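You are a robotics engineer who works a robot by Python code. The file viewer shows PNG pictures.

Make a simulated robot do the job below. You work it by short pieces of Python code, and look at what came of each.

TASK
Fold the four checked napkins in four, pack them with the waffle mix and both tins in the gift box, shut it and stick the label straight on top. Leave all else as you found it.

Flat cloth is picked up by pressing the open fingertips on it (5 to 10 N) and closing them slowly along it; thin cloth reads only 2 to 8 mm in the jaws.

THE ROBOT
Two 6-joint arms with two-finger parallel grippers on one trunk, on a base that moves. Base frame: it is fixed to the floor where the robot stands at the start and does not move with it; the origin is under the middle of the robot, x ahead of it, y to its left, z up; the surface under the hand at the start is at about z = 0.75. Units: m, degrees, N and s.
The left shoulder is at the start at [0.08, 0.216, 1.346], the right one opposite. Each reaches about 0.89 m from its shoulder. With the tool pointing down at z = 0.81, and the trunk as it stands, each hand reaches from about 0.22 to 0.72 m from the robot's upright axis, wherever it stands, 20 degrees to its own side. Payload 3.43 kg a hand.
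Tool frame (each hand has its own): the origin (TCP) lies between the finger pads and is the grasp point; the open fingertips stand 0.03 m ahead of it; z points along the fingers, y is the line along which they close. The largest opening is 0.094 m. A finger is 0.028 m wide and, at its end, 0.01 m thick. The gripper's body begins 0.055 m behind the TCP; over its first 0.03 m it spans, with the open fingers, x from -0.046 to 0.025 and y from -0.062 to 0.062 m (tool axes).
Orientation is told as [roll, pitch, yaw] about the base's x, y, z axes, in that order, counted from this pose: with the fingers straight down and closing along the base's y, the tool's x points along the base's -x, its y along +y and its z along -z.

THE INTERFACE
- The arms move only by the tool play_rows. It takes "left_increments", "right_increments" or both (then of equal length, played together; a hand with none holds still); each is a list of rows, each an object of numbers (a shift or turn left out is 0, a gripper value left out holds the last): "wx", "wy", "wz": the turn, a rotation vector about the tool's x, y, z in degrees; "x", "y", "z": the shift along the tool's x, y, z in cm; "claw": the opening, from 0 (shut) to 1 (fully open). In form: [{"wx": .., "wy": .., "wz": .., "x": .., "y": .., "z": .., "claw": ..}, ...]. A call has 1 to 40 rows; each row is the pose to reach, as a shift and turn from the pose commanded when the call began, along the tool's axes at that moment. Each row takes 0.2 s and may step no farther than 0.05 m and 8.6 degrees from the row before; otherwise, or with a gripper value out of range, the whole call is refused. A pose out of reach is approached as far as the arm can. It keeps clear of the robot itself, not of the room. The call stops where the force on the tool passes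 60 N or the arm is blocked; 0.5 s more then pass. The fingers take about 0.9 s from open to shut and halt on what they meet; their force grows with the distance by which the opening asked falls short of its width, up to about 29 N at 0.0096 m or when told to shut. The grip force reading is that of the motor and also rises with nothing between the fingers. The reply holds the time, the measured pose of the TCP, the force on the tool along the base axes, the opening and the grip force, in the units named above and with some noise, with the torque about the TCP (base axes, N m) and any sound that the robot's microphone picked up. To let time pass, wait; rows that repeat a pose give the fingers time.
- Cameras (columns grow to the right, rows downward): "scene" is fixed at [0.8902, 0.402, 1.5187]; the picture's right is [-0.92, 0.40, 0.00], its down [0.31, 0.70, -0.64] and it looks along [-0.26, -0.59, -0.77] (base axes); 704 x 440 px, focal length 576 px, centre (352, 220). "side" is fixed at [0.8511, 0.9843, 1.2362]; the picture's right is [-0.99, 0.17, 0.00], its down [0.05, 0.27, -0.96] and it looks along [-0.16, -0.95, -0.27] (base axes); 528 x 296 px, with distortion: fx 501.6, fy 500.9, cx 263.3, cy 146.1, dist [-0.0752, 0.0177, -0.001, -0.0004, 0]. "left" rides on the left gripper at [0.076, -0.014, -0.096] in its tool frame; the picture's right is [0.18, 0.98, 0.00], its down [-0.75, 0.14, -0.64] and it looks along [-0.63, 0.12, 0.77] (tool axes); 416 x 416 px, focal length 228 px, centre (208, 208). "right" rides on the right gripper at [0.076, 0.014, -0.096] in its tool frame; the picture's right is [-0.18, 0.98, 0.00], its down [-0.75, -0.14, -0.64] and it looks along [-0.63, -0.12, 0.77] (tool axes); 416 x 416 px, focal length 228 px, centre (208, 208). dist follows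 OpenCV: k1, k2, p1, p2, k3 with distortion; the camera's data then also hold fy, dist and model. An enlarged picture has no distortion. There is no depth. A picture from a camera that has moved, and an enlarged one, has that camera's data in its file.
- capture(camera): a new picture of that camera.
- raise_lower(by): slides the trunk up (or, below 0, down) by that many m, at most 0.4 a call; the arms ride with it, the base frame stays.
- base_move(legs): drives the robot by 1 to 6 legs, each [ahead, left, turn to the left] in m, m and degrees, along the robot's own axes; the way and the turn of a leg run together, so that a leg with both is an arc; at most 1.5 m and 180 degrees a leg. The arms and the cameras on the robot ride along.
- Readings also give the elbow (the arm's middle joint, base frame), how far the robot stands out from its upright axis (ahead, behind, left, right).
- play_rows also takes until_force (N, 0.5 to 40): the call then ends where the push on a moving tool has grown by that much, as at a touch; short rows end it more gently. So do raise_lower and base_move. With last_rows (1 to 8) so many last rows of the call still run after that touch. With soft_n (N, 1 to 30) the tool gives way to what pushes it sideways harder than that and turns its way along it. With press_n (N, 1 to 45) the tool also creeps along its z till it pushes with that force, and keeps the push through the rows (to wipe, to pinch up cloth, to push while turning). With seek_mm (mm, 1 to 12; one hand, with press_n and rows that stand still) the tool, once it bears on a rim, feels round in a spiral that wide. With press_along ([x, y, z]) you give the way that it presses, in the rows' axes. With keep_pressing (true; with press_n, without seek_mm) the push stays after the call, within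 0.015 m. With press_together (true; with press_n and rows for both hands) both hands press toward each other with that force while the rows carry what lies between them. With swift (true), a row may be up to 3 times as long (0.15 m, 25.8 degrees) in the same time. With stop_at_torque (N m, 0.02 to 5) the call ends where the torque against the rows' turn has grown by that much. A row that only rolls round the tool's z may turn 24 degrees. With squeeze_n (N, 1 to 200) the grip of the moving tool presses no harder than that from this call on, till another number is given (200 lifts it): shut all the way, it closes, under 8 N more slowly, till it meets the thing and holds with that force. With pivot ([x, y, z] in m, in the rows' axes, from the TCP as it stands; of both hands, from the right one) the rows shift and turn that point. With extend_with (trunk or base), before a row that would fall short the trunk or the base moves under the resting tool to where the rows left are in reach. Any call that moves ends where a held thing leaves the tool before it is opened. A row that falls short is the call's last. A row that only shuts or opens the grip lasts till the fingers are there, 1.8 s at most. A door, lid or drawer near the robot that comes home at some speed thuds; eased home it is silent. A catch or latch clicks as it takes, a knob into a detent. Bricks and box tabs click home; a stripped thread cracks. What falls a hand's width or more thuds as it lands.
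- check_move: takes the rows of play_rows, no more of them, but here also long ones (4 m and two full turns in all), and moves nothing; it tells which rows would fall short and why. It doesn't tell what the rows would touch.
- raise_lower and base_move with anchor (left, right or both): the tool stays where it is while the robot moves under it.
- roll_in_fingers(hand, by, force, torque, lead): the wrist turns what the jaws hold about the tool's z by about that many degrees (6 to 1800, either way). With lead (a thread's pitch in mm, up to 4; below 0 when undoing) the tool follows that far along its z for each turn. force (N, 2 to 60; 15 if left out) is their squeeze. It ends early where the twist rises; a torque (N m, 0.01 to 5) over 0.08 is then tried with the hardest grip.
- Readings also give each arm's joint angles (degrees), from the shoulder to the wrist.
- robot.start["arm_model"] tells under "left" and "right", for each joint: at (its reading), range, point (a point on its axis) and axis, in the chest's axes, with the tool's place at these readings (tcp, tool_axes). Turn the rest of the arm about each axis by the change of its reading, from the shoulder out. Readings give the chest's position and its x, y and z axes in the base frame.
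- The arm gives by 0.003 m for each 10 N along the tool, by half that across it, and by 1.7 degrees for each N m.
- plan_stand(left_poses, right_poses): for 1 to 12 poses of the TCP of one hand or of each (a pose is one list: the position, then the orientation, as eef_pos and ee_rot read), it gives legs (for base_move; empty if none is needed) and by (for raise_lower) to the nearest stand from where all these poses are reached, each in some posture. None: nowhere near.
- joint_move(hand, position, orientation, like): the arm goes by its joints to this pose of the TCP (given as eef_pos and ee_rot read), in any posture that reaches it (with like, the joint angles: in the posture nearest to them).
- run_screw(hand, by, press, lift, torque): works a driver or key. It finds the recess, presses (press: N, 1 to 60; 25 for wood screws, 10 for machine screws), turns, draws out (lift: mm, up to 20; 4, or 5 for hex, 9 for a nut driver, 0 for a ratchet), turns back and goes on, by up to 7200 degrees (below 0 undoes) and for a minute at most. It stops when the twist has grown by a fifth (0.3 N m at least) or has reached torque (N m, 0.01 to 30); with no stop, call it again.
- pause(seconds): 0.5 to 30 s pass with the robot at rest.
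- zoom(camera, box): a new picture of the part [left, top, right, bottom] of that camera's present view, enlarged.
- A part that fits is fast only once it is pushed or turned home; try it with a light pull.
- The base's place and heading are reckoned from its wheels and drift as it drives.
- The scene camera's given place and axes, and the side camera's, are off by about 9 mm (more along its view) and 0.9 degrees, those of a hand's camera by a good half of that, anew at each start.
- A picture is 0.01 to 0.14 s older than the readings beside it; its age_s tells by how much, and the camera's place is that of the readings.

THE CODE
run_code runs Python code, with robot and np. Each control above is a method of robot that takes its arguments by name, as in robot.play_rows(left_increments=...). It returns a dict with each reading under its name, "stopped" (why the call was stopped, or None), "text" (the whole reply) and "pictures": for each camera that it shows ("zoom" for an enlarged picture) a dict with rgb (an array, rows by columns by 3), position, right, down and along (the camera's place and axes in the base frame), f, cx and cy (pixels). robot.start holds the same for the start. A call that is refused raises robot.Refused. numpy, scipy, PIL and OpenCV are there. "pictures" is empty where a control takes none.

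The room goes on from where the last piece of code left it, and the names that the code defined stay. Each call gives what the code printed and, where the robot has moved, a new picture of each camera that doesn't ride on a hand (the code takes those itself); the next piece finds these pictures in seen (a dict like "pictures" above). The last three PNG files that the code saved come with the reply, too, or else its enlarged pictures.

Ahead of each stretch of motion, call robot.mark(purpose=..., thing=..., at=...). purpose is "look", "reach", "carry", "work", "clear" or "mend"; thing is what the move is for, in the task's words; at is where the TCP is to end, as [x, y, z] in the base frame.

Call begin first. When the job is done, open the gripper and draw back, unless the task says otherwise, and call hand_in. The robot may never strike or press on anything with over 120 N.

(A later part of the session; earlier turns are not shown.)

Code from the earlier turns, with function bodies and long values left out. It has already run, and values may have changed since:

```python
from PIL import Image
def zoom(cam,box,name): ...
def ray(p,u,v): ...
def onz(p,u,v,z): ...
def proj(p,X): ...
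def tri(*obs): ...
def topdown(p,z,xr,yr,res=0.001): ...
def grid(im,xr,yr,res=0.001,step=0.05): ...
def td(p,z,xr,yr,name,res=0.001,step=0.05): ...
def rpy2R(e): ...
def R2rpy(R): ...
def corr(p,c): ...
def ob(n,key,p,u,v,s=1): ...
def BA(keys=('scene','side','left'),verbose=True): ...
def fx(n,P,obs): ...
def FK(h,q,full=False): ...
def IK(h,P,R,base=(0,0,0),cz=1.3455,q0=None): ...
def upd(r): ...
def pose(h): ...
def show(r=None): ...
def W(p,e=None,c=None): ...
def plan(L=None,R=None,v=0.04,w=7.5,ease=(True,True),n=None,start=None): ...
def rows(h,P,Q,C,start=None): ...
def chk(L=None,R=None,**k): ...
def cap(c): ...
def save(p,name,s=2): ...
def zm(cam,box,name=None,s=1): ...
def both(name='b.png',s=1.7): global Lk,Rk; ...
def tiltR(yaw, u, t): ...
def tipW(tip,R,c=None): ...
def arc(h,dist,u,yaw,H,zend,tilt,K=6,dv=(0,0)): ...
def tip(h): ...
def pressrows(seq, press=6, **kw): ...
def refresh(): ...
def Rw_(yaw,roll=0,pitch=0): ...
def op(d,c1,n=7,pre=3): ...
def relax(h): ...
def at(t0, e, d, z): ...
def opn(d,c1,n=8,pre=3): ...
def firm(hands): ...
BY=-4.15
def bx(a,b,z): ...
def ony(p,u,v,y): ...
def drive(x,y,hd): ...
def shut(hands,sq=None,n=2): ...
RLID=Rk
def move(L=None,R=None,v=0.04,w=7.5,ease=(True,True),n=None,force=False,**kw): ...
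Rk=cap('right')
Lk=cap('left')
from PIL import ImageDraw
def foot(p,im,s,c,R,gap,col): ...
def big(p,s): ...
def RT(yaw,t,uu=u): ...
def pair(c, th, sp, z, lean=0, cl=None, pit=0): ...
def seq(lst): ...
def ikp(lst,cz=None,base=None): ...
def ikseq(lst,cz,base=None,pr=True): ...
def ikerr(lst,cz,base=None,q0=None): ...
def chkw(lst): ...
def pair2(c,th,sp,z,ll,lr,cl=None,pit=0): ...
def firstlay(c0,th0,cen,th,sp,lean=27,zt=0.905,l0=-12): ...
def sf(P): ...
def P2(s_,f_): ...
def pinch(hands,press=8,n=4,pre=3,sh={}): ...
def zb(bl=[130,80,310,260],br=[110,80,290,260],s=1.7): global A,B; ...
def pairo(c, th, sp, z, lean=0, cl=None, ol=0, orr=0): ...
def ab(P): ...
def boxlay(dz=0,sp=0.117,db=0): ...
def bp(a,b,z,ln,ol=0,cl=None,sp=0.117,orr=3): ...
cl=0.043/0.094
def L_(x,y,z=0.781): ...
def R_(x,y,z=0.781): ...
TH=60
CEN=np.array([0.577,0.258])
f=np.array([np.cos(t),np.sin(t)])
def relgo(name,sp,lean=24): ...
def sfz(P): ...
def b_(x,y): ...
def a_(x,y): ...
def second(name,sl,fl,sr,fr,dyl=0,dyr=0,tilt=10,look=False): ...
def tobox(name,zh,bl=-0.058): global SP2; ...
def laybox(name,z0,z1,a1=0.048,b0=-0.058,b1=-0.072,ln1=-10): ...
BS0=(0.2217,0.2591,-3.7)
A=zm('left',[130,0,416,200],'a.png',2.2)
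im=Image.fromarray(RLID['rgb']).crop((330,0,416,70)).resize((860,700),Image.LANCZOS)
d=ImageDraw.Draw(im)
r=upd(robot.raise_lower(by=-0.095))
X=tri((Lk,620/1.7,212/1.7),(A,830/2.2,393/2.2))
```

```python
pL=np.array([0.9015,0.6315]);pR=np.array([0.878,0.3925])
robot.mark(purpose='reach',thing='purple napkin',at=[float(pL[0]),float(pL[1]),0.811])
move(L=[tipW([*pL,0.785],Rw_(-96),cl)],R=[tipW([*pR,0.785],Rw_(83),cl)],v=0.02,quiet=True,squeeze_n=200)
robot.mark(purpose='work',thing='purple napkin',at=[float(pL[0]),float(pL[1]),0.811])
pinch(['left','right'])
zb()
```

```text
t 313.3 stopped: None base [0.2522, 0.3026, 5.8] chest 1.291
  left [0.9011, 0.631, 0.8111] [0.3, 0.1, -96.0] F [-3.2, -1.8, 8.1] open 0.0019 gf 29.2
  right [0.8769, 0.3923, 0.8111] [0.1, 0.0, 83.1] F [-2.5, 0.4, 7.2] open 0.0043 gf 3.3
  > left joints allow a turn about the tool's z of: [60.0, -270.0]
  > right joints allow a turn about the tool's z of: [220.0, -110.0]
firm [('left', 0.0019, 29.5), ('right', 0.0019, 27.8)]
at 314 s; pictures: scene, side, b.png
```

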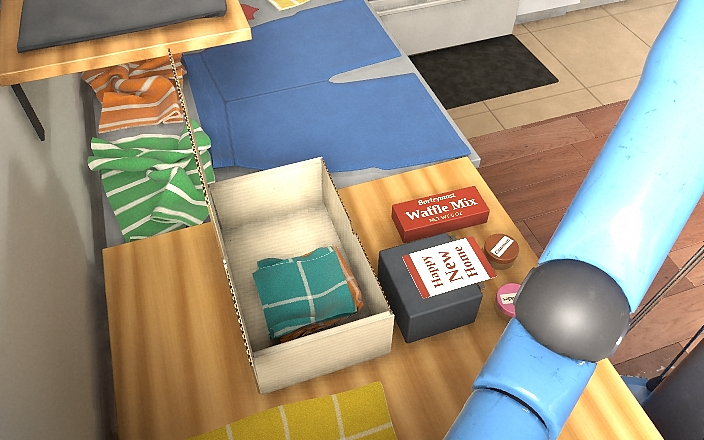

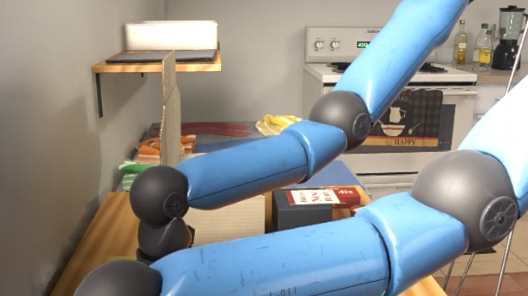

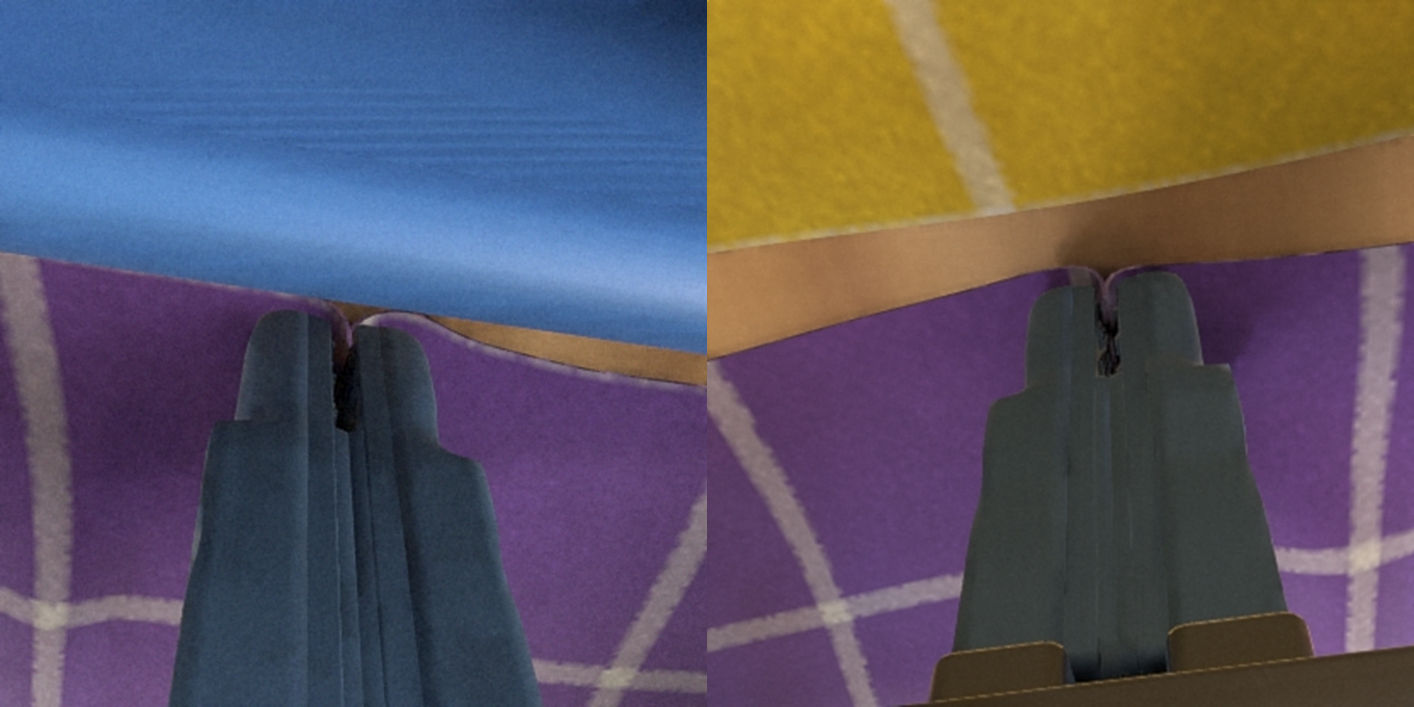

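```python
robot.mark(purpose='carry',thing='purple napkin',at=[0.70,0.52,0.95])
r=upd(robot.raise_lower(by=0.095));show(r)
c0=(tip('left')+tip('right'))[:2]/2;sp=float(np.linalg.norm((tip('left')-tip('right'))[:2]))+0.0005;print(sp)
v=[pair(c0+[-0.008,0],-5.5,sp,0.908,-2),pair(c0+[-0.08,-0.002],0,sp,0.92,-5),pair([0.69,0.50],12,sp,0.918,-6)]
move(*seq(v),v=0.04,w=7,quiet=True)
drive(*BS0)
both()
```

```text
t 315.9 stopped: None base [0.2522, 0.3026, 5.8] chest 1.3855
  left [0.9023, 0.6311, 0.8994] [0.0, -0.2, -96.1] F [-2.7, -1.0, -1.5] open 0.0019 gf 29.2
  right [0.8776, 0.3922, 0.9009] [0.1, 0.1, 83.1] F [-0.1, 0.8, 0.6] open 0.0019 gf 27.1
0.24062020653141045
t 320.0 stopped: None base [0.2236, 0.259, -3.7] chest 1.3855
  left [0.6755, 0.5014, 0.95] [6.1, 0.2, -87.6] F [-2.4, -0.2, 0.6] open 0.0019 gf 29.0
  right [0.6864, 0.2609, 0.9488] [-5.9, -0.2, 92.4] F [-1.2, 0.8, -0.5] open 0.0019 gf 27.0
at 320 s; pictures: scene, side, b.png
```

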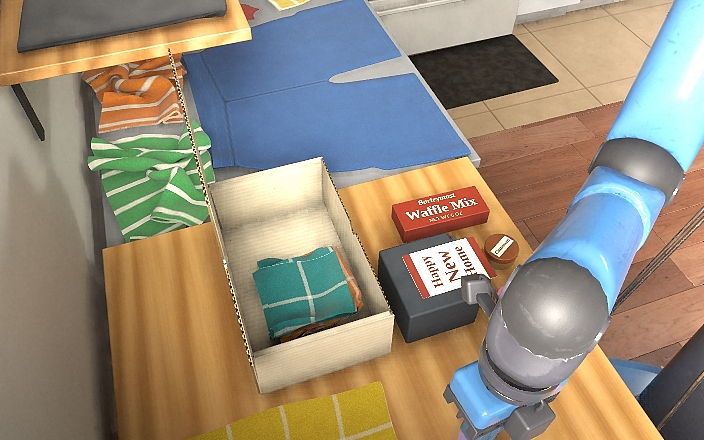

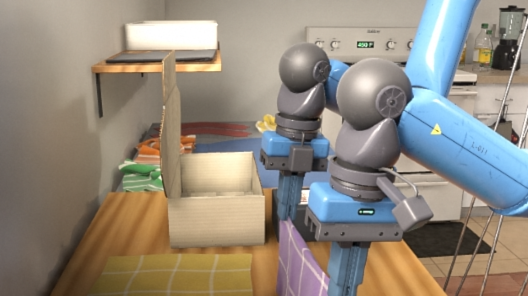

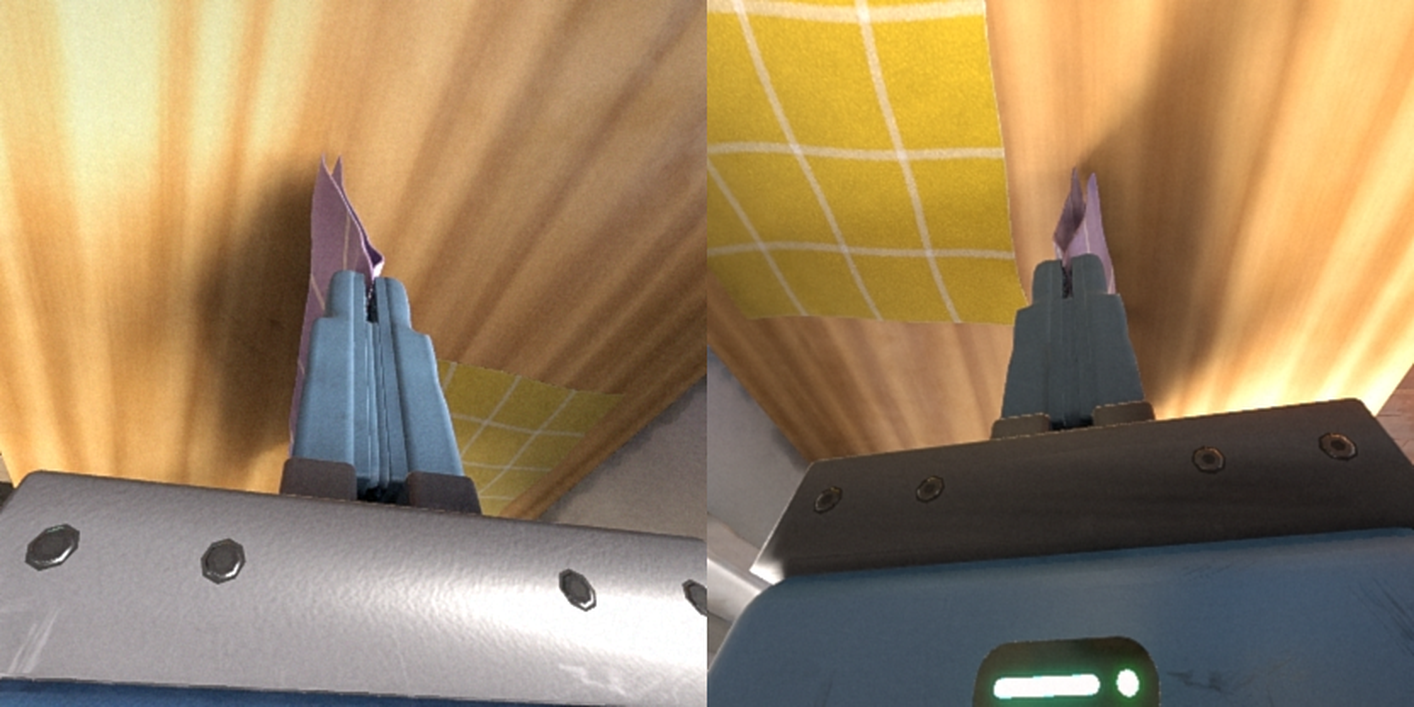

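```python
print('yellow near edge',R_(986,5),R_(1004,153),R_(1013,256),'cross',R_(903,155),R_(793,149),R_(926,252),R_(838,249),R_(763,246),'left edge',R_(957,322),R_(879,318),R_(803,315),R_(745,318))
RY=Rk;LY=Lk
c0=(tip('left')+tip('right'))[:2]/2
v=firstlay(c0,2.5,CEN,TH,sp,lean=24,zt=0.903,l0=-6)
robot.mark(purpose='work',thing='purple napkin',at=[float(x) for x in v[-1][0][0]])
move(*seq(v),v=[0.038]*3+[0.025]*4,w=7)
both('a.png')
```

```text
yellow near edge [0.7344 0.176 ] [0.7419 0.2443] [0.7523 0.3135] cross [0.8077 0.2373] [0.8805 0.2247] [0.8182 0.3037] [0.8877 0.2943] [0.9488 0.2856] left edge [0.8155 0.3695] [0.8851 0.3599] [0.9559 0.3511] [1.016  0.3497]
t 325.2 stopped: None base [0.2238, 0.2595, -3.7] chest 1.3855
  left [0.507, 0.3768, 0.8169] [-24.0, 0.1, -30.0] F [-0.9, -1.0, -0.5] open 0.0019 gf 29.1
  right [0.7161, 0.2564, 0.8167] [24.1, 0.2, 149.7] F [-1.9, 0.2, 0.0] open 0.0019 gf 26.9
  > left joints allow a turn about the tool's z of: [150.0, -190.0]
  > right joints allow a turn about the tool's z of: [290.0, -50.0]
at 325 s; pictures: scene, side, a.png
```

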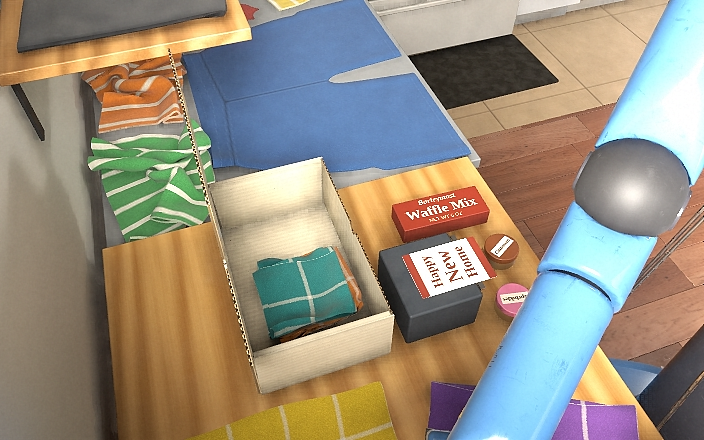

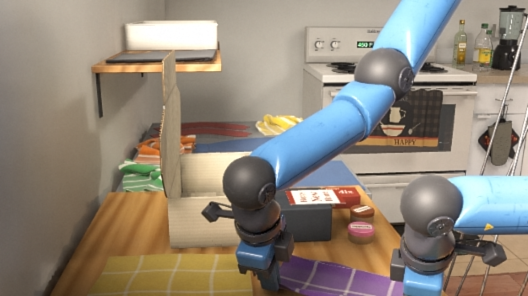

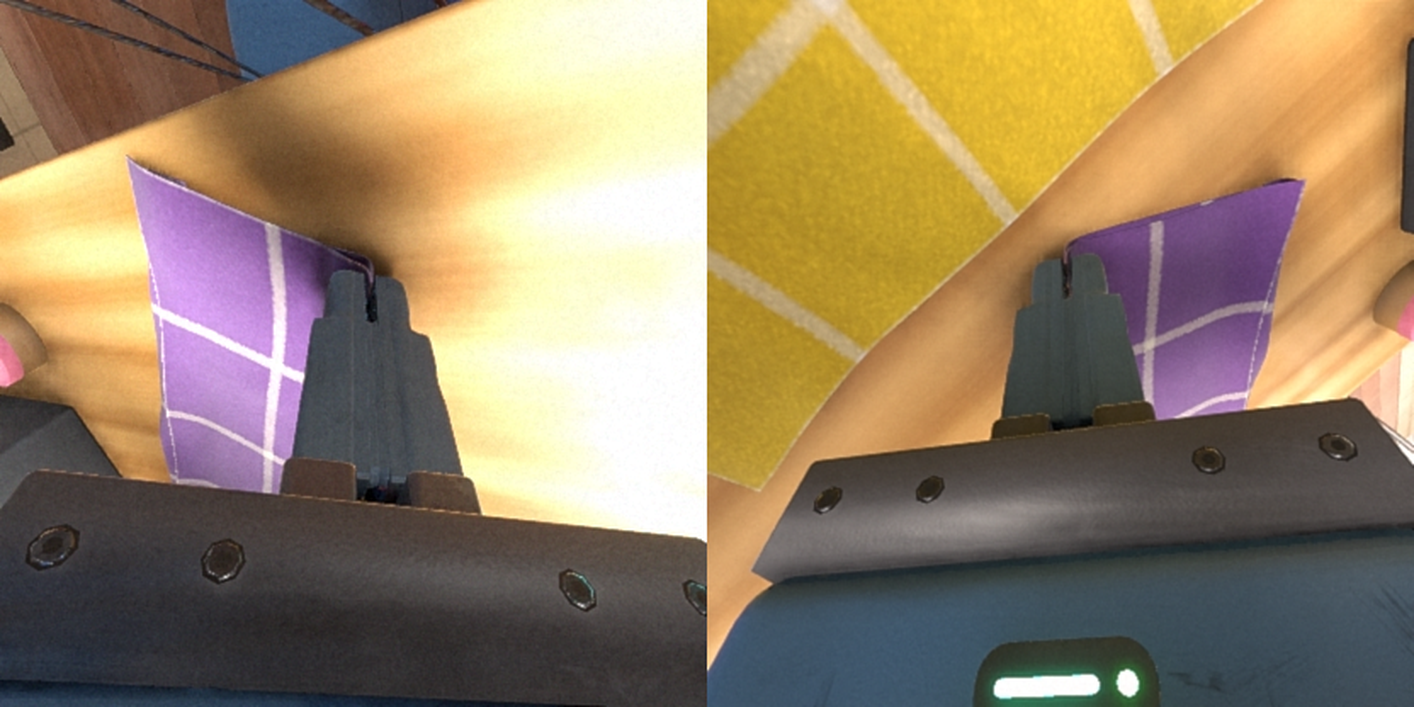

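```python
relgo('purple napkin',sp)
both('a.png')
zb([150,90,290,230],[130,90,270,230])
C=zm('scene',[470,375,574,440],'c.png',1.5)
```

```text
t 329.7 stopped: None base [0.2238, 0.2595, -3.7] chest 1.3855
  left [0.6107, 0.3166, 0.849] [0.0, 0.1, -120.1] F [-3.4, -1.2, -0.2] open 0.0439 gf 0.1
  right [0.547, 0.2061, 0.8475] [-0.1, -10.4, 60.1] F [-0.4, -0.7, -0.5] open 0.043 gf 0.1
  > left joints allow a turn about the tool's z of: [80.0, -260.0]
  > right joints allow a turn about the tool's z of: [200.0, -140.0]
at 330 s; pictures: scene, side, a.png, b.png, c.png
```

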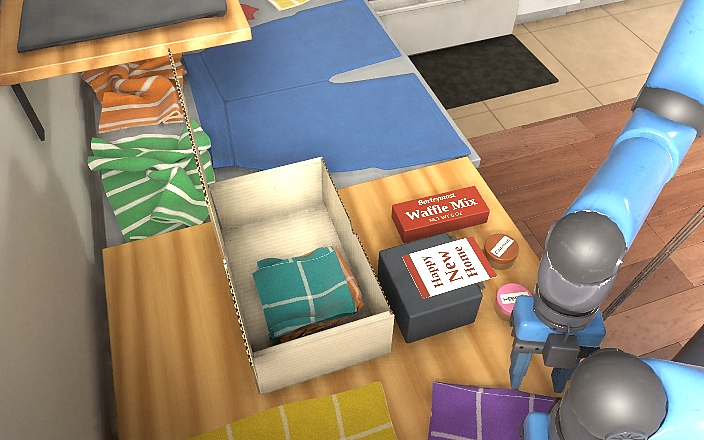

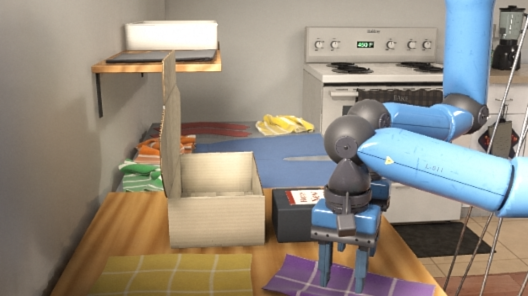

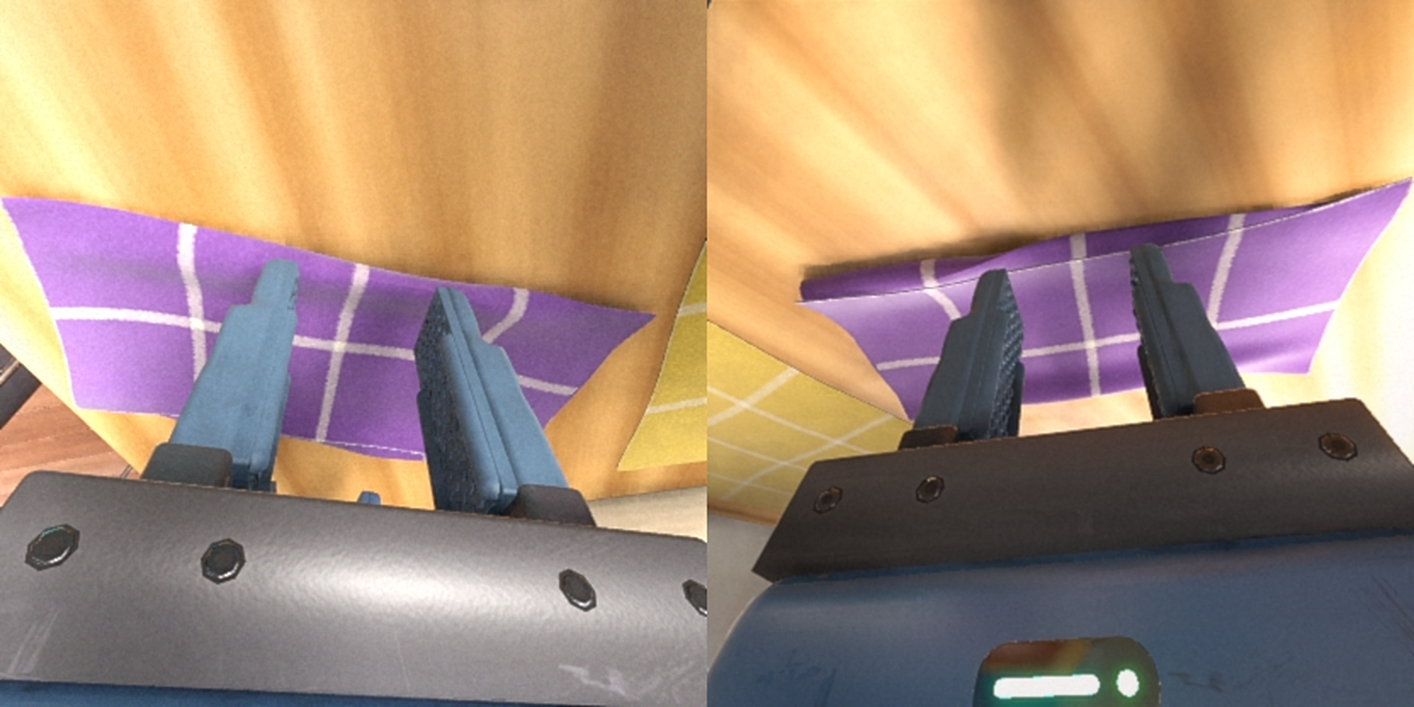

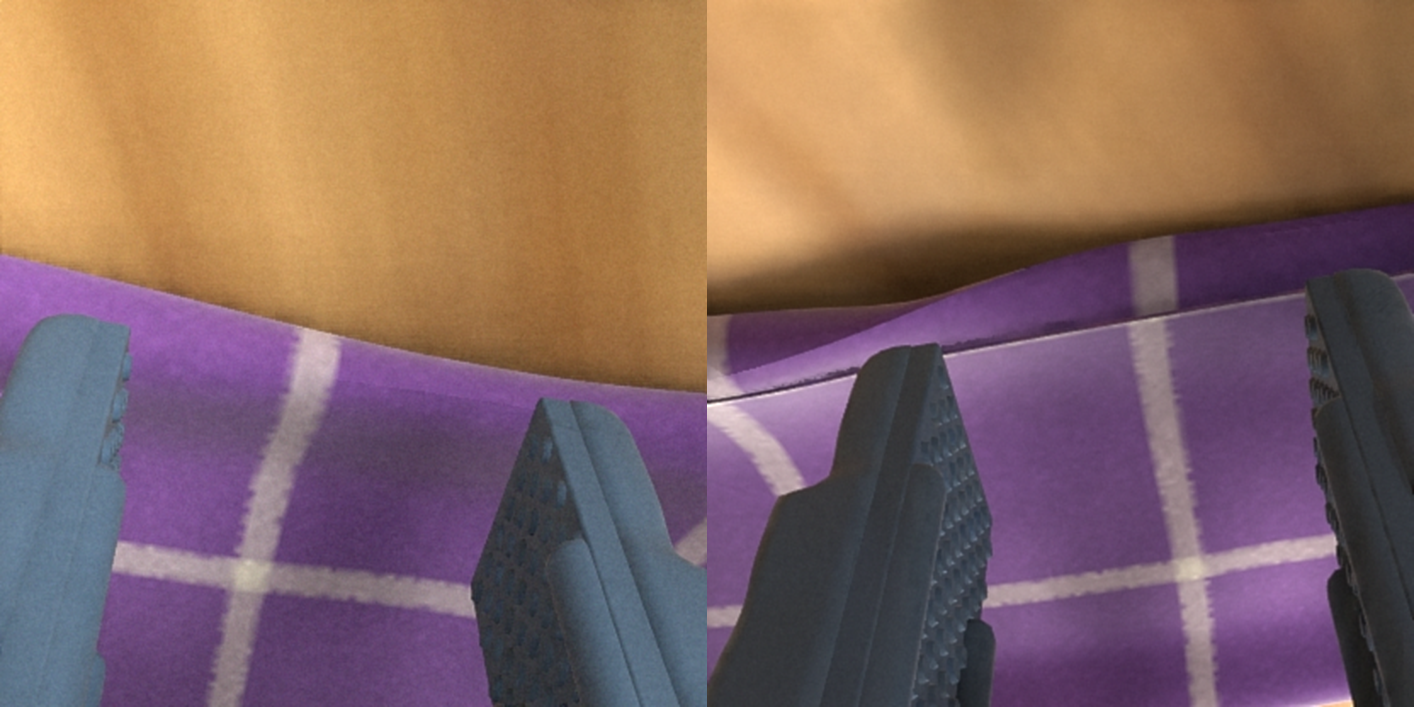

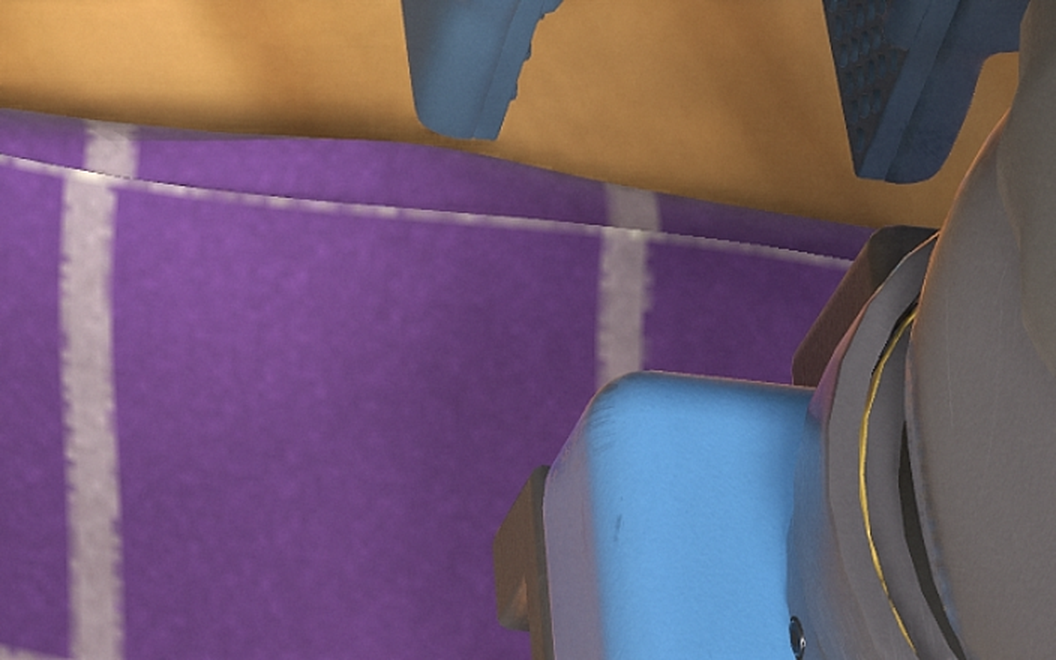

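```python
lo=tri(b_(1150,238),(C,630/1.5,187/1.5));up_=tri(b_(1147,320),(C,625/1.5,230/1.5));print(sfz(lo[0]),lo[1],sfz(up_[0]),up_[1])
X=tri(b_(1190,568),a_(250,573));print('cross',sfz(X[0]),X[1])
X=tri(a_(321,333),(Rk,(1095-707)/1.7,394/1.7));print('crease',sfz(X[0]),X[1],[sfz(onz(*a_(x,y),0.784)) for x,y in((321,333),(131,287),(560,380))])
print('low',[sfz(onz(*b_(x,y),0.781)) for x,y in((830,308),(900,302),(980,281),(1150,238),(1250,223),(1400,205))])
print('low C',[sfz(onz(C,x/1.5,y/1.5,z)) for x,y,z in((200,130,.787),(340,139,.787),(450,150,.787),(630,187,.785),(800,220,.785))])
print('up',[sfz(onz(*b_(x,y),.789)) for x,y in((830,380),(960,350),(1300,294))])
print('ends',sfz(onz(Lk,1/1.7,197/1.7,0.783)),sfz(onz(Lk,657/1.7,315/1.7,0.783)),sfz(onz(Rk,(1412-707)/1.7,180/1.7,0.783)),sfz(onz(Rk,(803-707)/1.7,280/1.7,0.781)))
Z=zm('side',[300,248,390,296],'z.png',2)
```

```text
(0.0044, -0.0552, 0.7832) [0.0005, 0.0005] (0.0019, -0.0461, 0.7896) [0.0002, 0.0002]
cross (0.0012, 0.0207, 0.78) [0.0008, 0.0008]
crease (-0.0017, 0.0672, 0.7835) [0.0011, 0.0011] [(-0.0006, 0.0675, 0.784), (0.0259, 0.0694, 0.784), (-0.0354, 0.0666, 0.784)]
low [(-0.0453, -0.052, 0.781), (-0.0347, -0.0508, 0.781), (-0.022, -0.0519, 0.781), (0.0038, -0.0539, 0.781), (0.0183, -0.0534, 0.781), (0.0395, -0.0519, 0.781)]
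low C [(-0.0516, -0.0549, 0.787), (-0.0334, -0.0557, 0.787), (-0.0191, -0.0558, 0.787), (0.0045, -0.0543, 0.785), (0.0261, -0.0522, 0.785)]
up [(-0.047, -0.0449, 0.789), (-0.0264, -0.0462, 0.789), (0.0238, -0.0457, 0.789)]
ends (0.1366, 0.0693, 0.783) (-0.1361, 0.0673, 0.783) (0.1356, -0.0516, 0.783) (-0.1251, -0.0556, 0.781)
at 330 s; pictures: z.png
```

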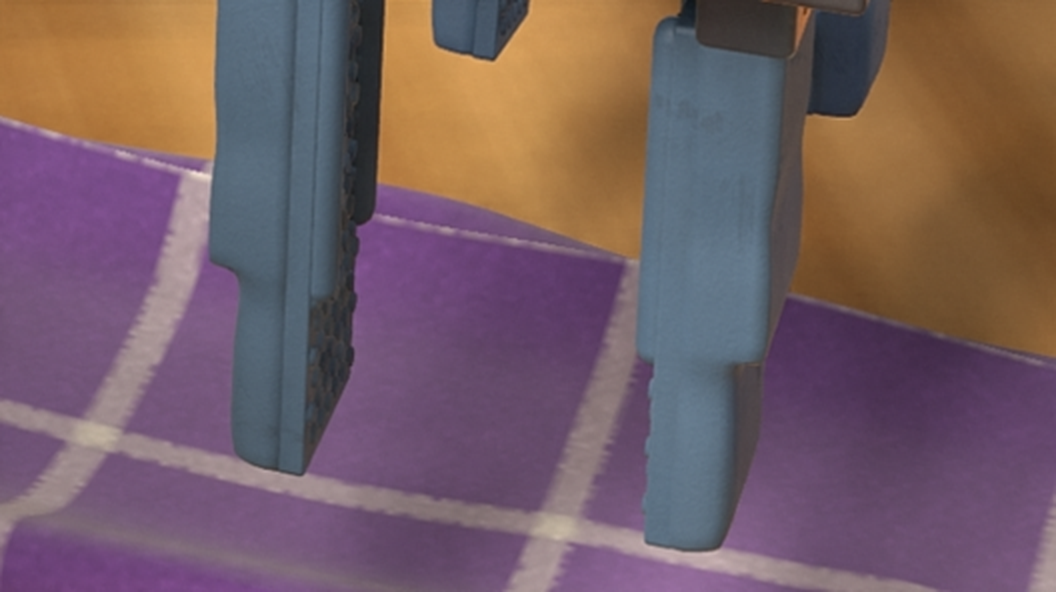

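```python
second('purple napkin',-0.0005,0.0595,0.002,-0.044,0,0,tilt=12,look=True)
show();zb()
```

```text
t 331.0 stopped: None base [0.2238, 0.2595, -3.7] chest 1.3855
  left [0.6075, 0.3099, 0.8149] [0.0, -0.5, -120.0] F [-1.5, 0.4, 0.5] open 0.0408 gf 0.0
  right [0.5505, 0.216, 0.8149] [0.0, -11.8, 60.1] F [-1.1, 1.3, 1.5] open 0.043 gf 0.2
  > left joints allow a turn about the tool's z of: [80.0, -260.0]
  > right joints allow a turn about the tool's z of: [200.0, -140.0]
at 331 s; pictures: scene, side, b.png
```

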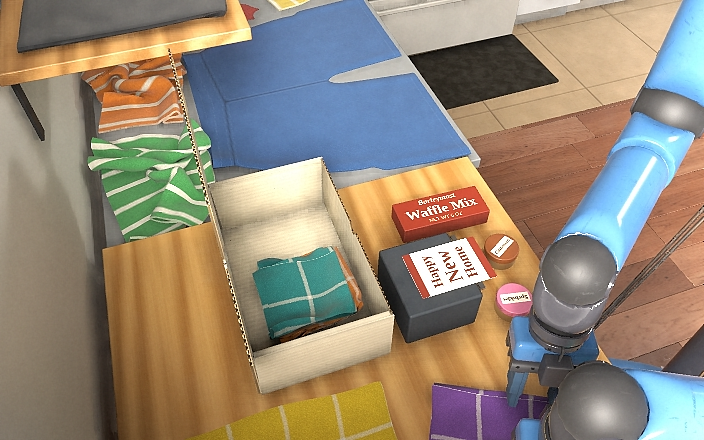

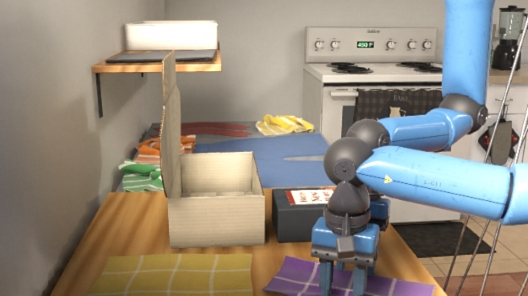

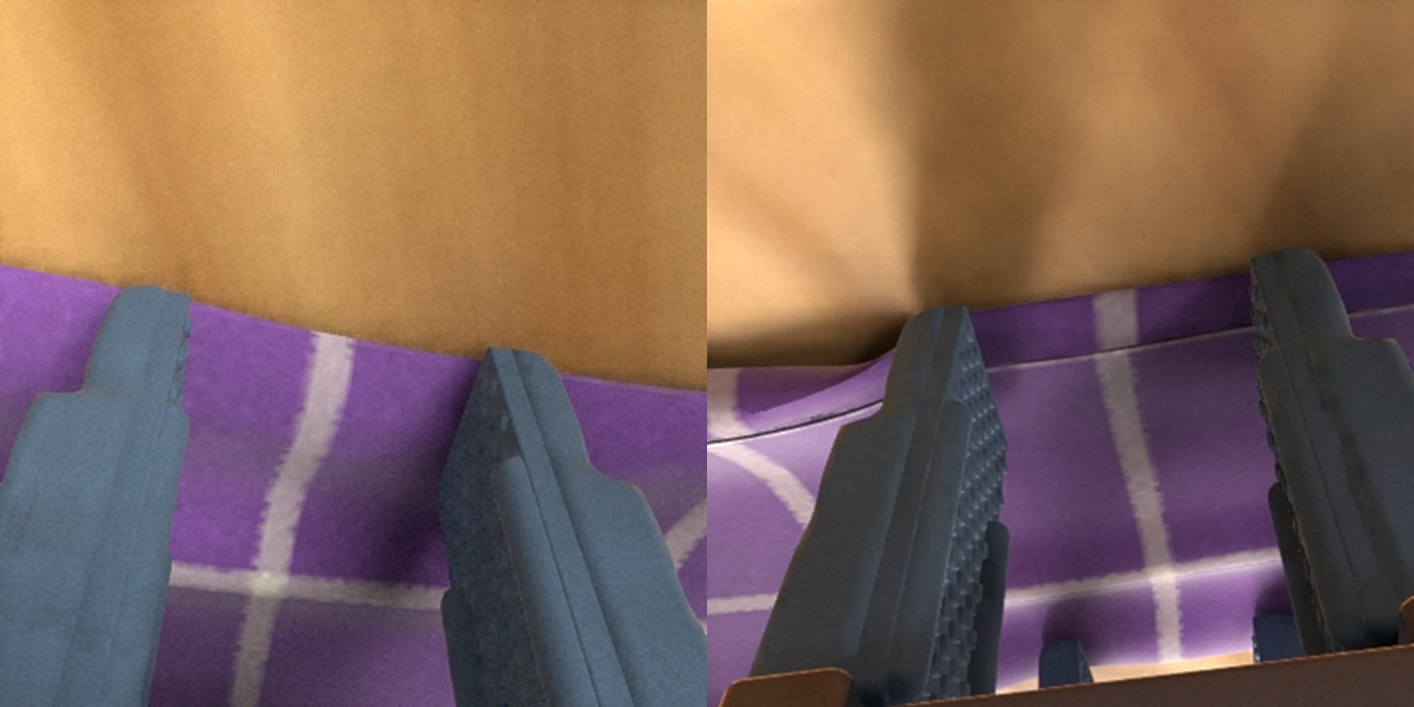

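```python
robot.mark(purpose='work',thing='purple napkin',at=[float(x) for x in pose('left')[0]])
pinch(['left','right'],sh={'right':[*(0.0007*f),0]})
zb()
```

```text
t 339.0 stopped: None base [0.2238, 0.2595, -3.7] chest 1.3856
  left [0.6071, 0.3089, 0.8114] [0.5, -0.4, -120.0] F [-1.1, 0.0, 8.1] open 0.0084 gf 13.5
  right [0.5513, 0.2175, 0.8123] [0.1, -11.8, 60.1] F [-0.1, 0.6, 8.8] open 0.0091 gf 28.7
  > left joints allow a turn about the tool's z of: [80.0, -260.0]
  > right joints allow a turn about the tool's z of: [150.0, -140.0]
firm [('left', 0.0055, 26.0), ('right', 0.0091, 28.6)]
at 340 s; pictures: scene, side, b.png
```

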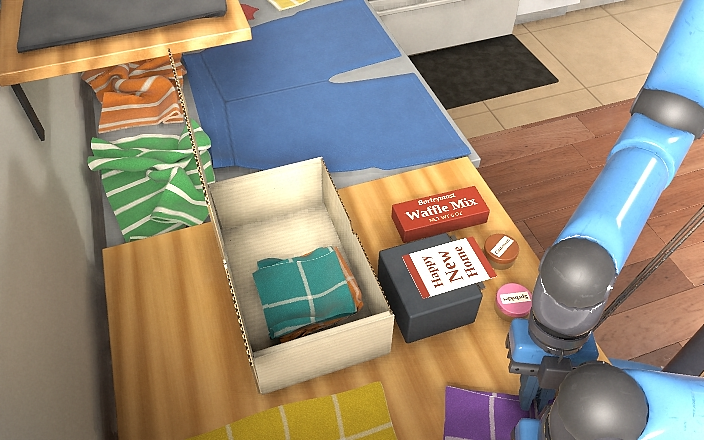

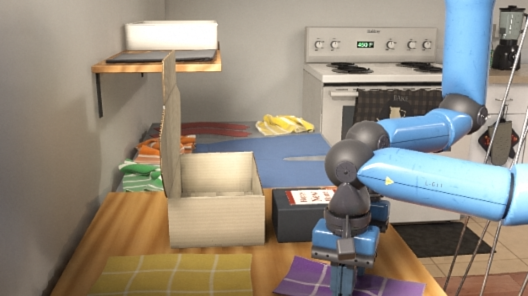

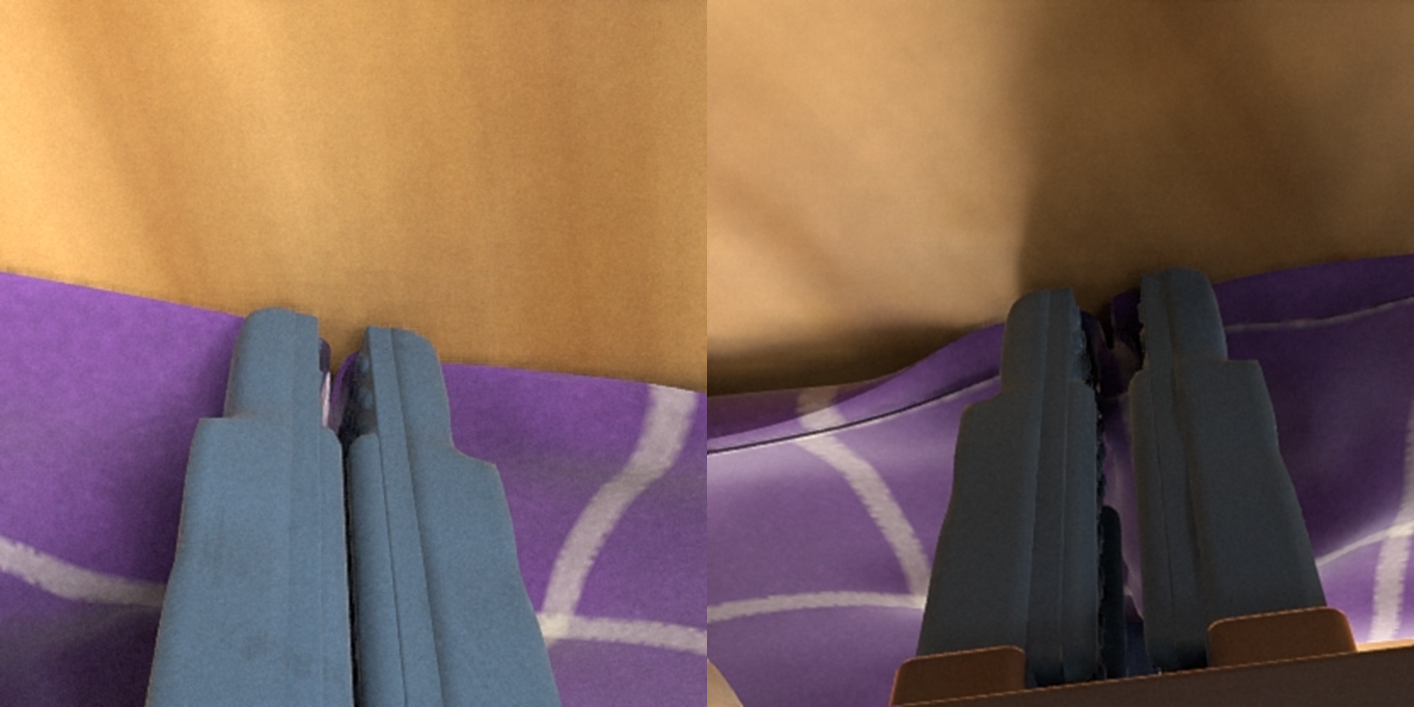

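```python
SP2=float(np.linalg.norm(tip('left')[:2]-tip('right')[:2]));c0=(tip('left')+tip('right'))[:2]/2;th=TH-90;print(SP2)
v=[pairo(c0,th,SP2+0.001,0.818,-1,None,0,11)]
robot.mark(purpose='carry',thing='purple napkin',at=[float(x) for x in v[-1][0][0]])
move(*seq(v),v=0.015)
zb([110,60,330,280],[90,60,310,280])
```

```text
0.10009564556653071
t 341.7 stopped: None base [0.2238, 0.2595, -3.7] chest 1.3855
  left [0.6051, 0.3103, 0.8463] [0.9, 0.0, -120.1] F [-2.3, -1.7, -1.2] open 0.0024 gf 29.2
  right [0.5515, 0.2171, 0.8475] [-1.0, -11.1, 59.8] F [0.6, 1.2, -0.5] open 0.0086 gf 29.5
  > left joints allow a turn about the tool's z of: [80.0, -260.0]
  > right joints allow a turn about the tool's z of: [150.0, -140.0]
at 342 s; pictures: scene, side, b.png
```

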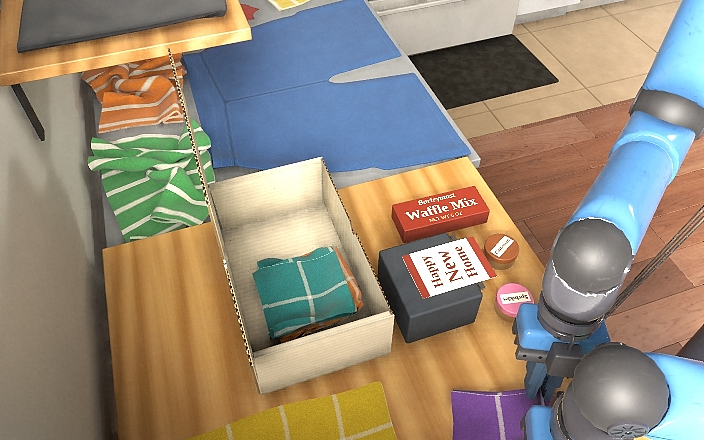

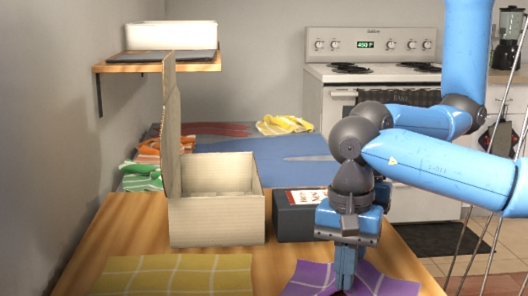

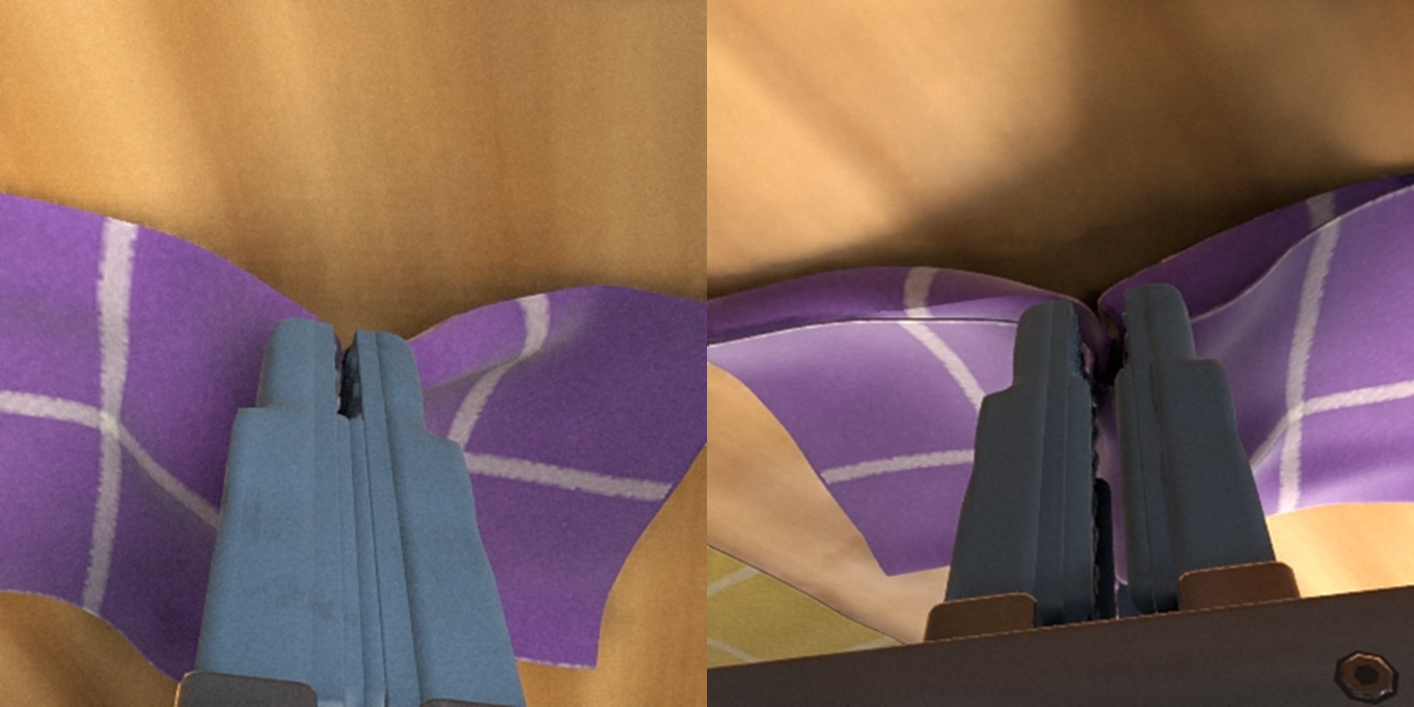

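```python
ORR=[9]
def bp(a,b,z,ln,ol=0,cl=None,sp=0.117): return pairo(bx(a,b-sp/2,0),BY,sp,z,ln,cl,ol,ORR[0])
def tobox(name,zh,bl=-0.058,skip=0):
    global SP2
    SP2=float(np.linalg.norm(tip('left')[:2]-tip('right')[:2]))+0.001;c0=(tip('left')+tip('right'))[:2]/2;th=TH-90;o=ORR[0]
    lift=[pairo(c0,th,SP2,0.82,-2,None,0,max(o,8)),pairo(c0,th+2,SP2,0.88,-8,None,0,max(o,6)),pairo(c0+[0.02,0],th+8,SP2,0.95,-22,None,0,max(o,5))]
    over=[pairo([0.69,0.21],-12,SP2,1.015,-38,None,0,o),pairo([0.77,0.10],-6,SP2,1.025,-42,None,0,o),bp(0.13,bl,1.012,-42,0,None,SP2),bp(0.153,bl,max(0.965,zh+0.02),-41,0,None,SP2),bp(0.168,bl,zh,-40,0,None,SP2)]
    v=(lift+over)[skip:]
    robot.mark(purpose='carry',thing=name,at=[float(x) for x in v[-1][0][0]])
    move(*seq(v),v=[0.02,0.03,0.035,0.04,0.04,0.035,0.03,0.025][skip:],w=7)
tobox('purple napkin',0.93,bl=-0.062,skip=1)
C=zm('scene',[200,190,400,390],'c.png',1.6)
zb([40,50,280,290],[130,50,370,290])
```

```text
t 346.4 stopped: None base [0.2238, 0.2595, -3.7] chest 1.3855
  left [0.8388, 0.0085, 0.9521] [40.1, 0.1, -93.8] F [-2.9, -3.5, 0.3] open 0.0024 gf 28.7
  right [0.8306, -0.099, 0.9532] [-40.3, -6.6, 92.0] F [0.0, 1.6, 0.9] open 0.0077 gf 27.9
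  > left joints allow a turn about the tool's z of: [130.0, -200.0]
  > right joints allow a turn about the tool's z of: [150.0, -60.0]
at 347 s; pictures: scene, side, c.png, b.png
```

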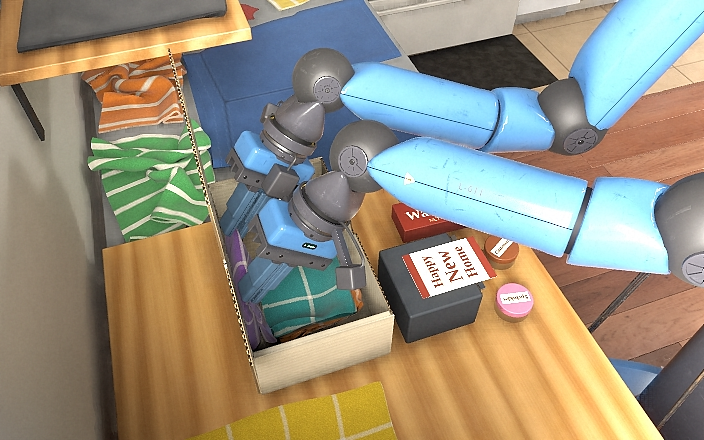

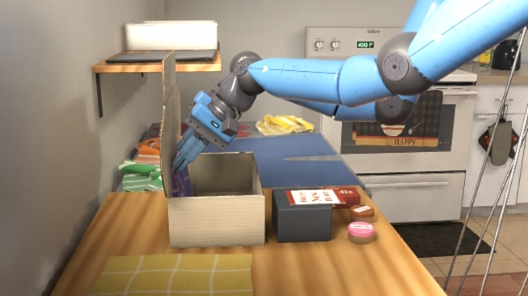

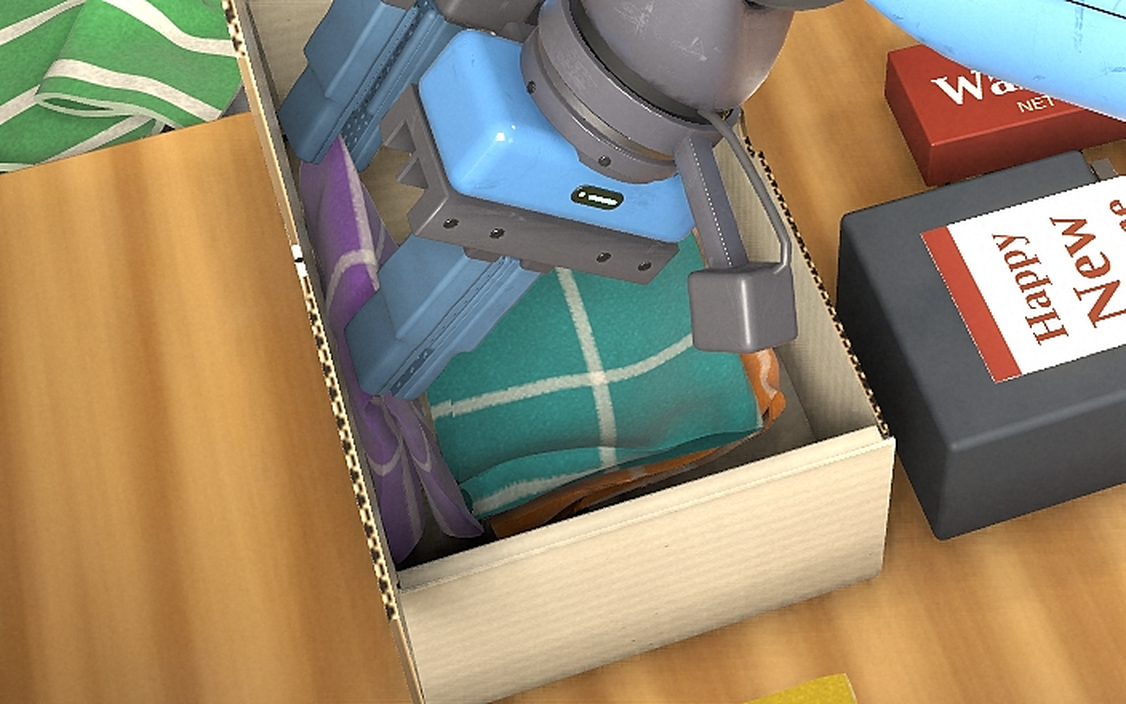

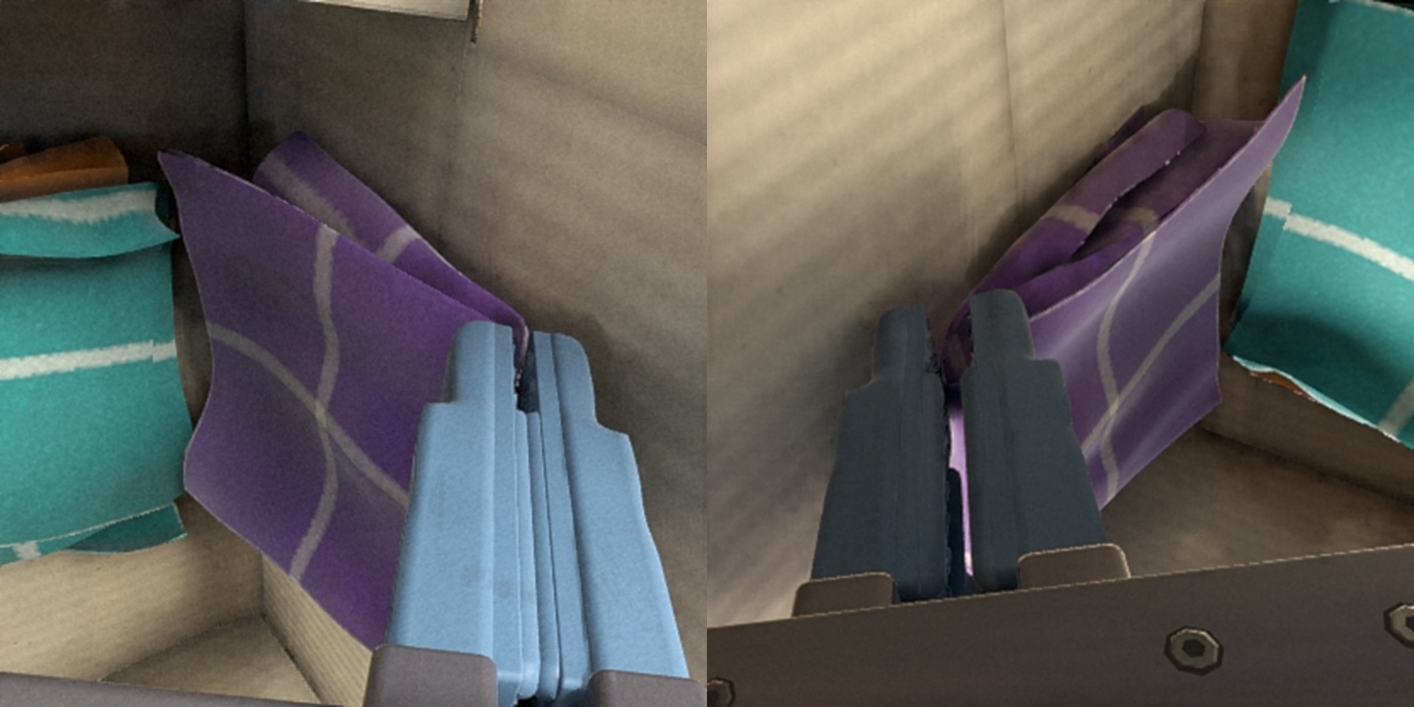

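```python
for a1,b1 in(((159,153),(1221,400)),((184,484),(1305,75)),((175,350),(1268,205))):
    X=tri(a_(*a1),b_(*b1));print(ab(X[0]),X[1])
print(ab(tip('left')),ab(tip('right')),SP2)
```

```text
(0.1494, -0.054, 0.8088) [0.0006, 0.0006]
(0.1452, -0.1728, 0.8052) [0.0004, 0.0004]
(0.1526, -0.1259, 0.7891) [0.0001, 0.0001]
(0.1703, -0.0604, 0.9292) (0.1696, -0.1636, 0.9305) 0.1027401445863949
at 347 s; pictures: none, as the robot has not moved
```

```python
laybox('purple napkin',0.910,0.826,a1=0.048,b0=-0.062,b1=-0.074)
C=zm('scene',[200,190,400,390],'c.png',1.6)
both()
```

```text
t 351.8 stopped: None base [0.2238, 0.2595, -3.7] chest 1.3855
  left [0.7376, 0.019, 0.9591] [16.8, -2.7, -94.8] F [-1.2, -0.9, 1.3] open 0.0293 gf 0.0
  right [0.7285, -0.0895, 0.9583] [-17.5, -8.8, 88.7] F [-0.4, 0.8, 0.4] open 0.0266 gf 0.1
  > left joints allow a turn about the tool's z of: [120.0, -210.0]
  > right joints allow a turn about the tool's z of: [270.0, -60.0]
at 352 s; pictures: scene, side, c.png, b.png
```

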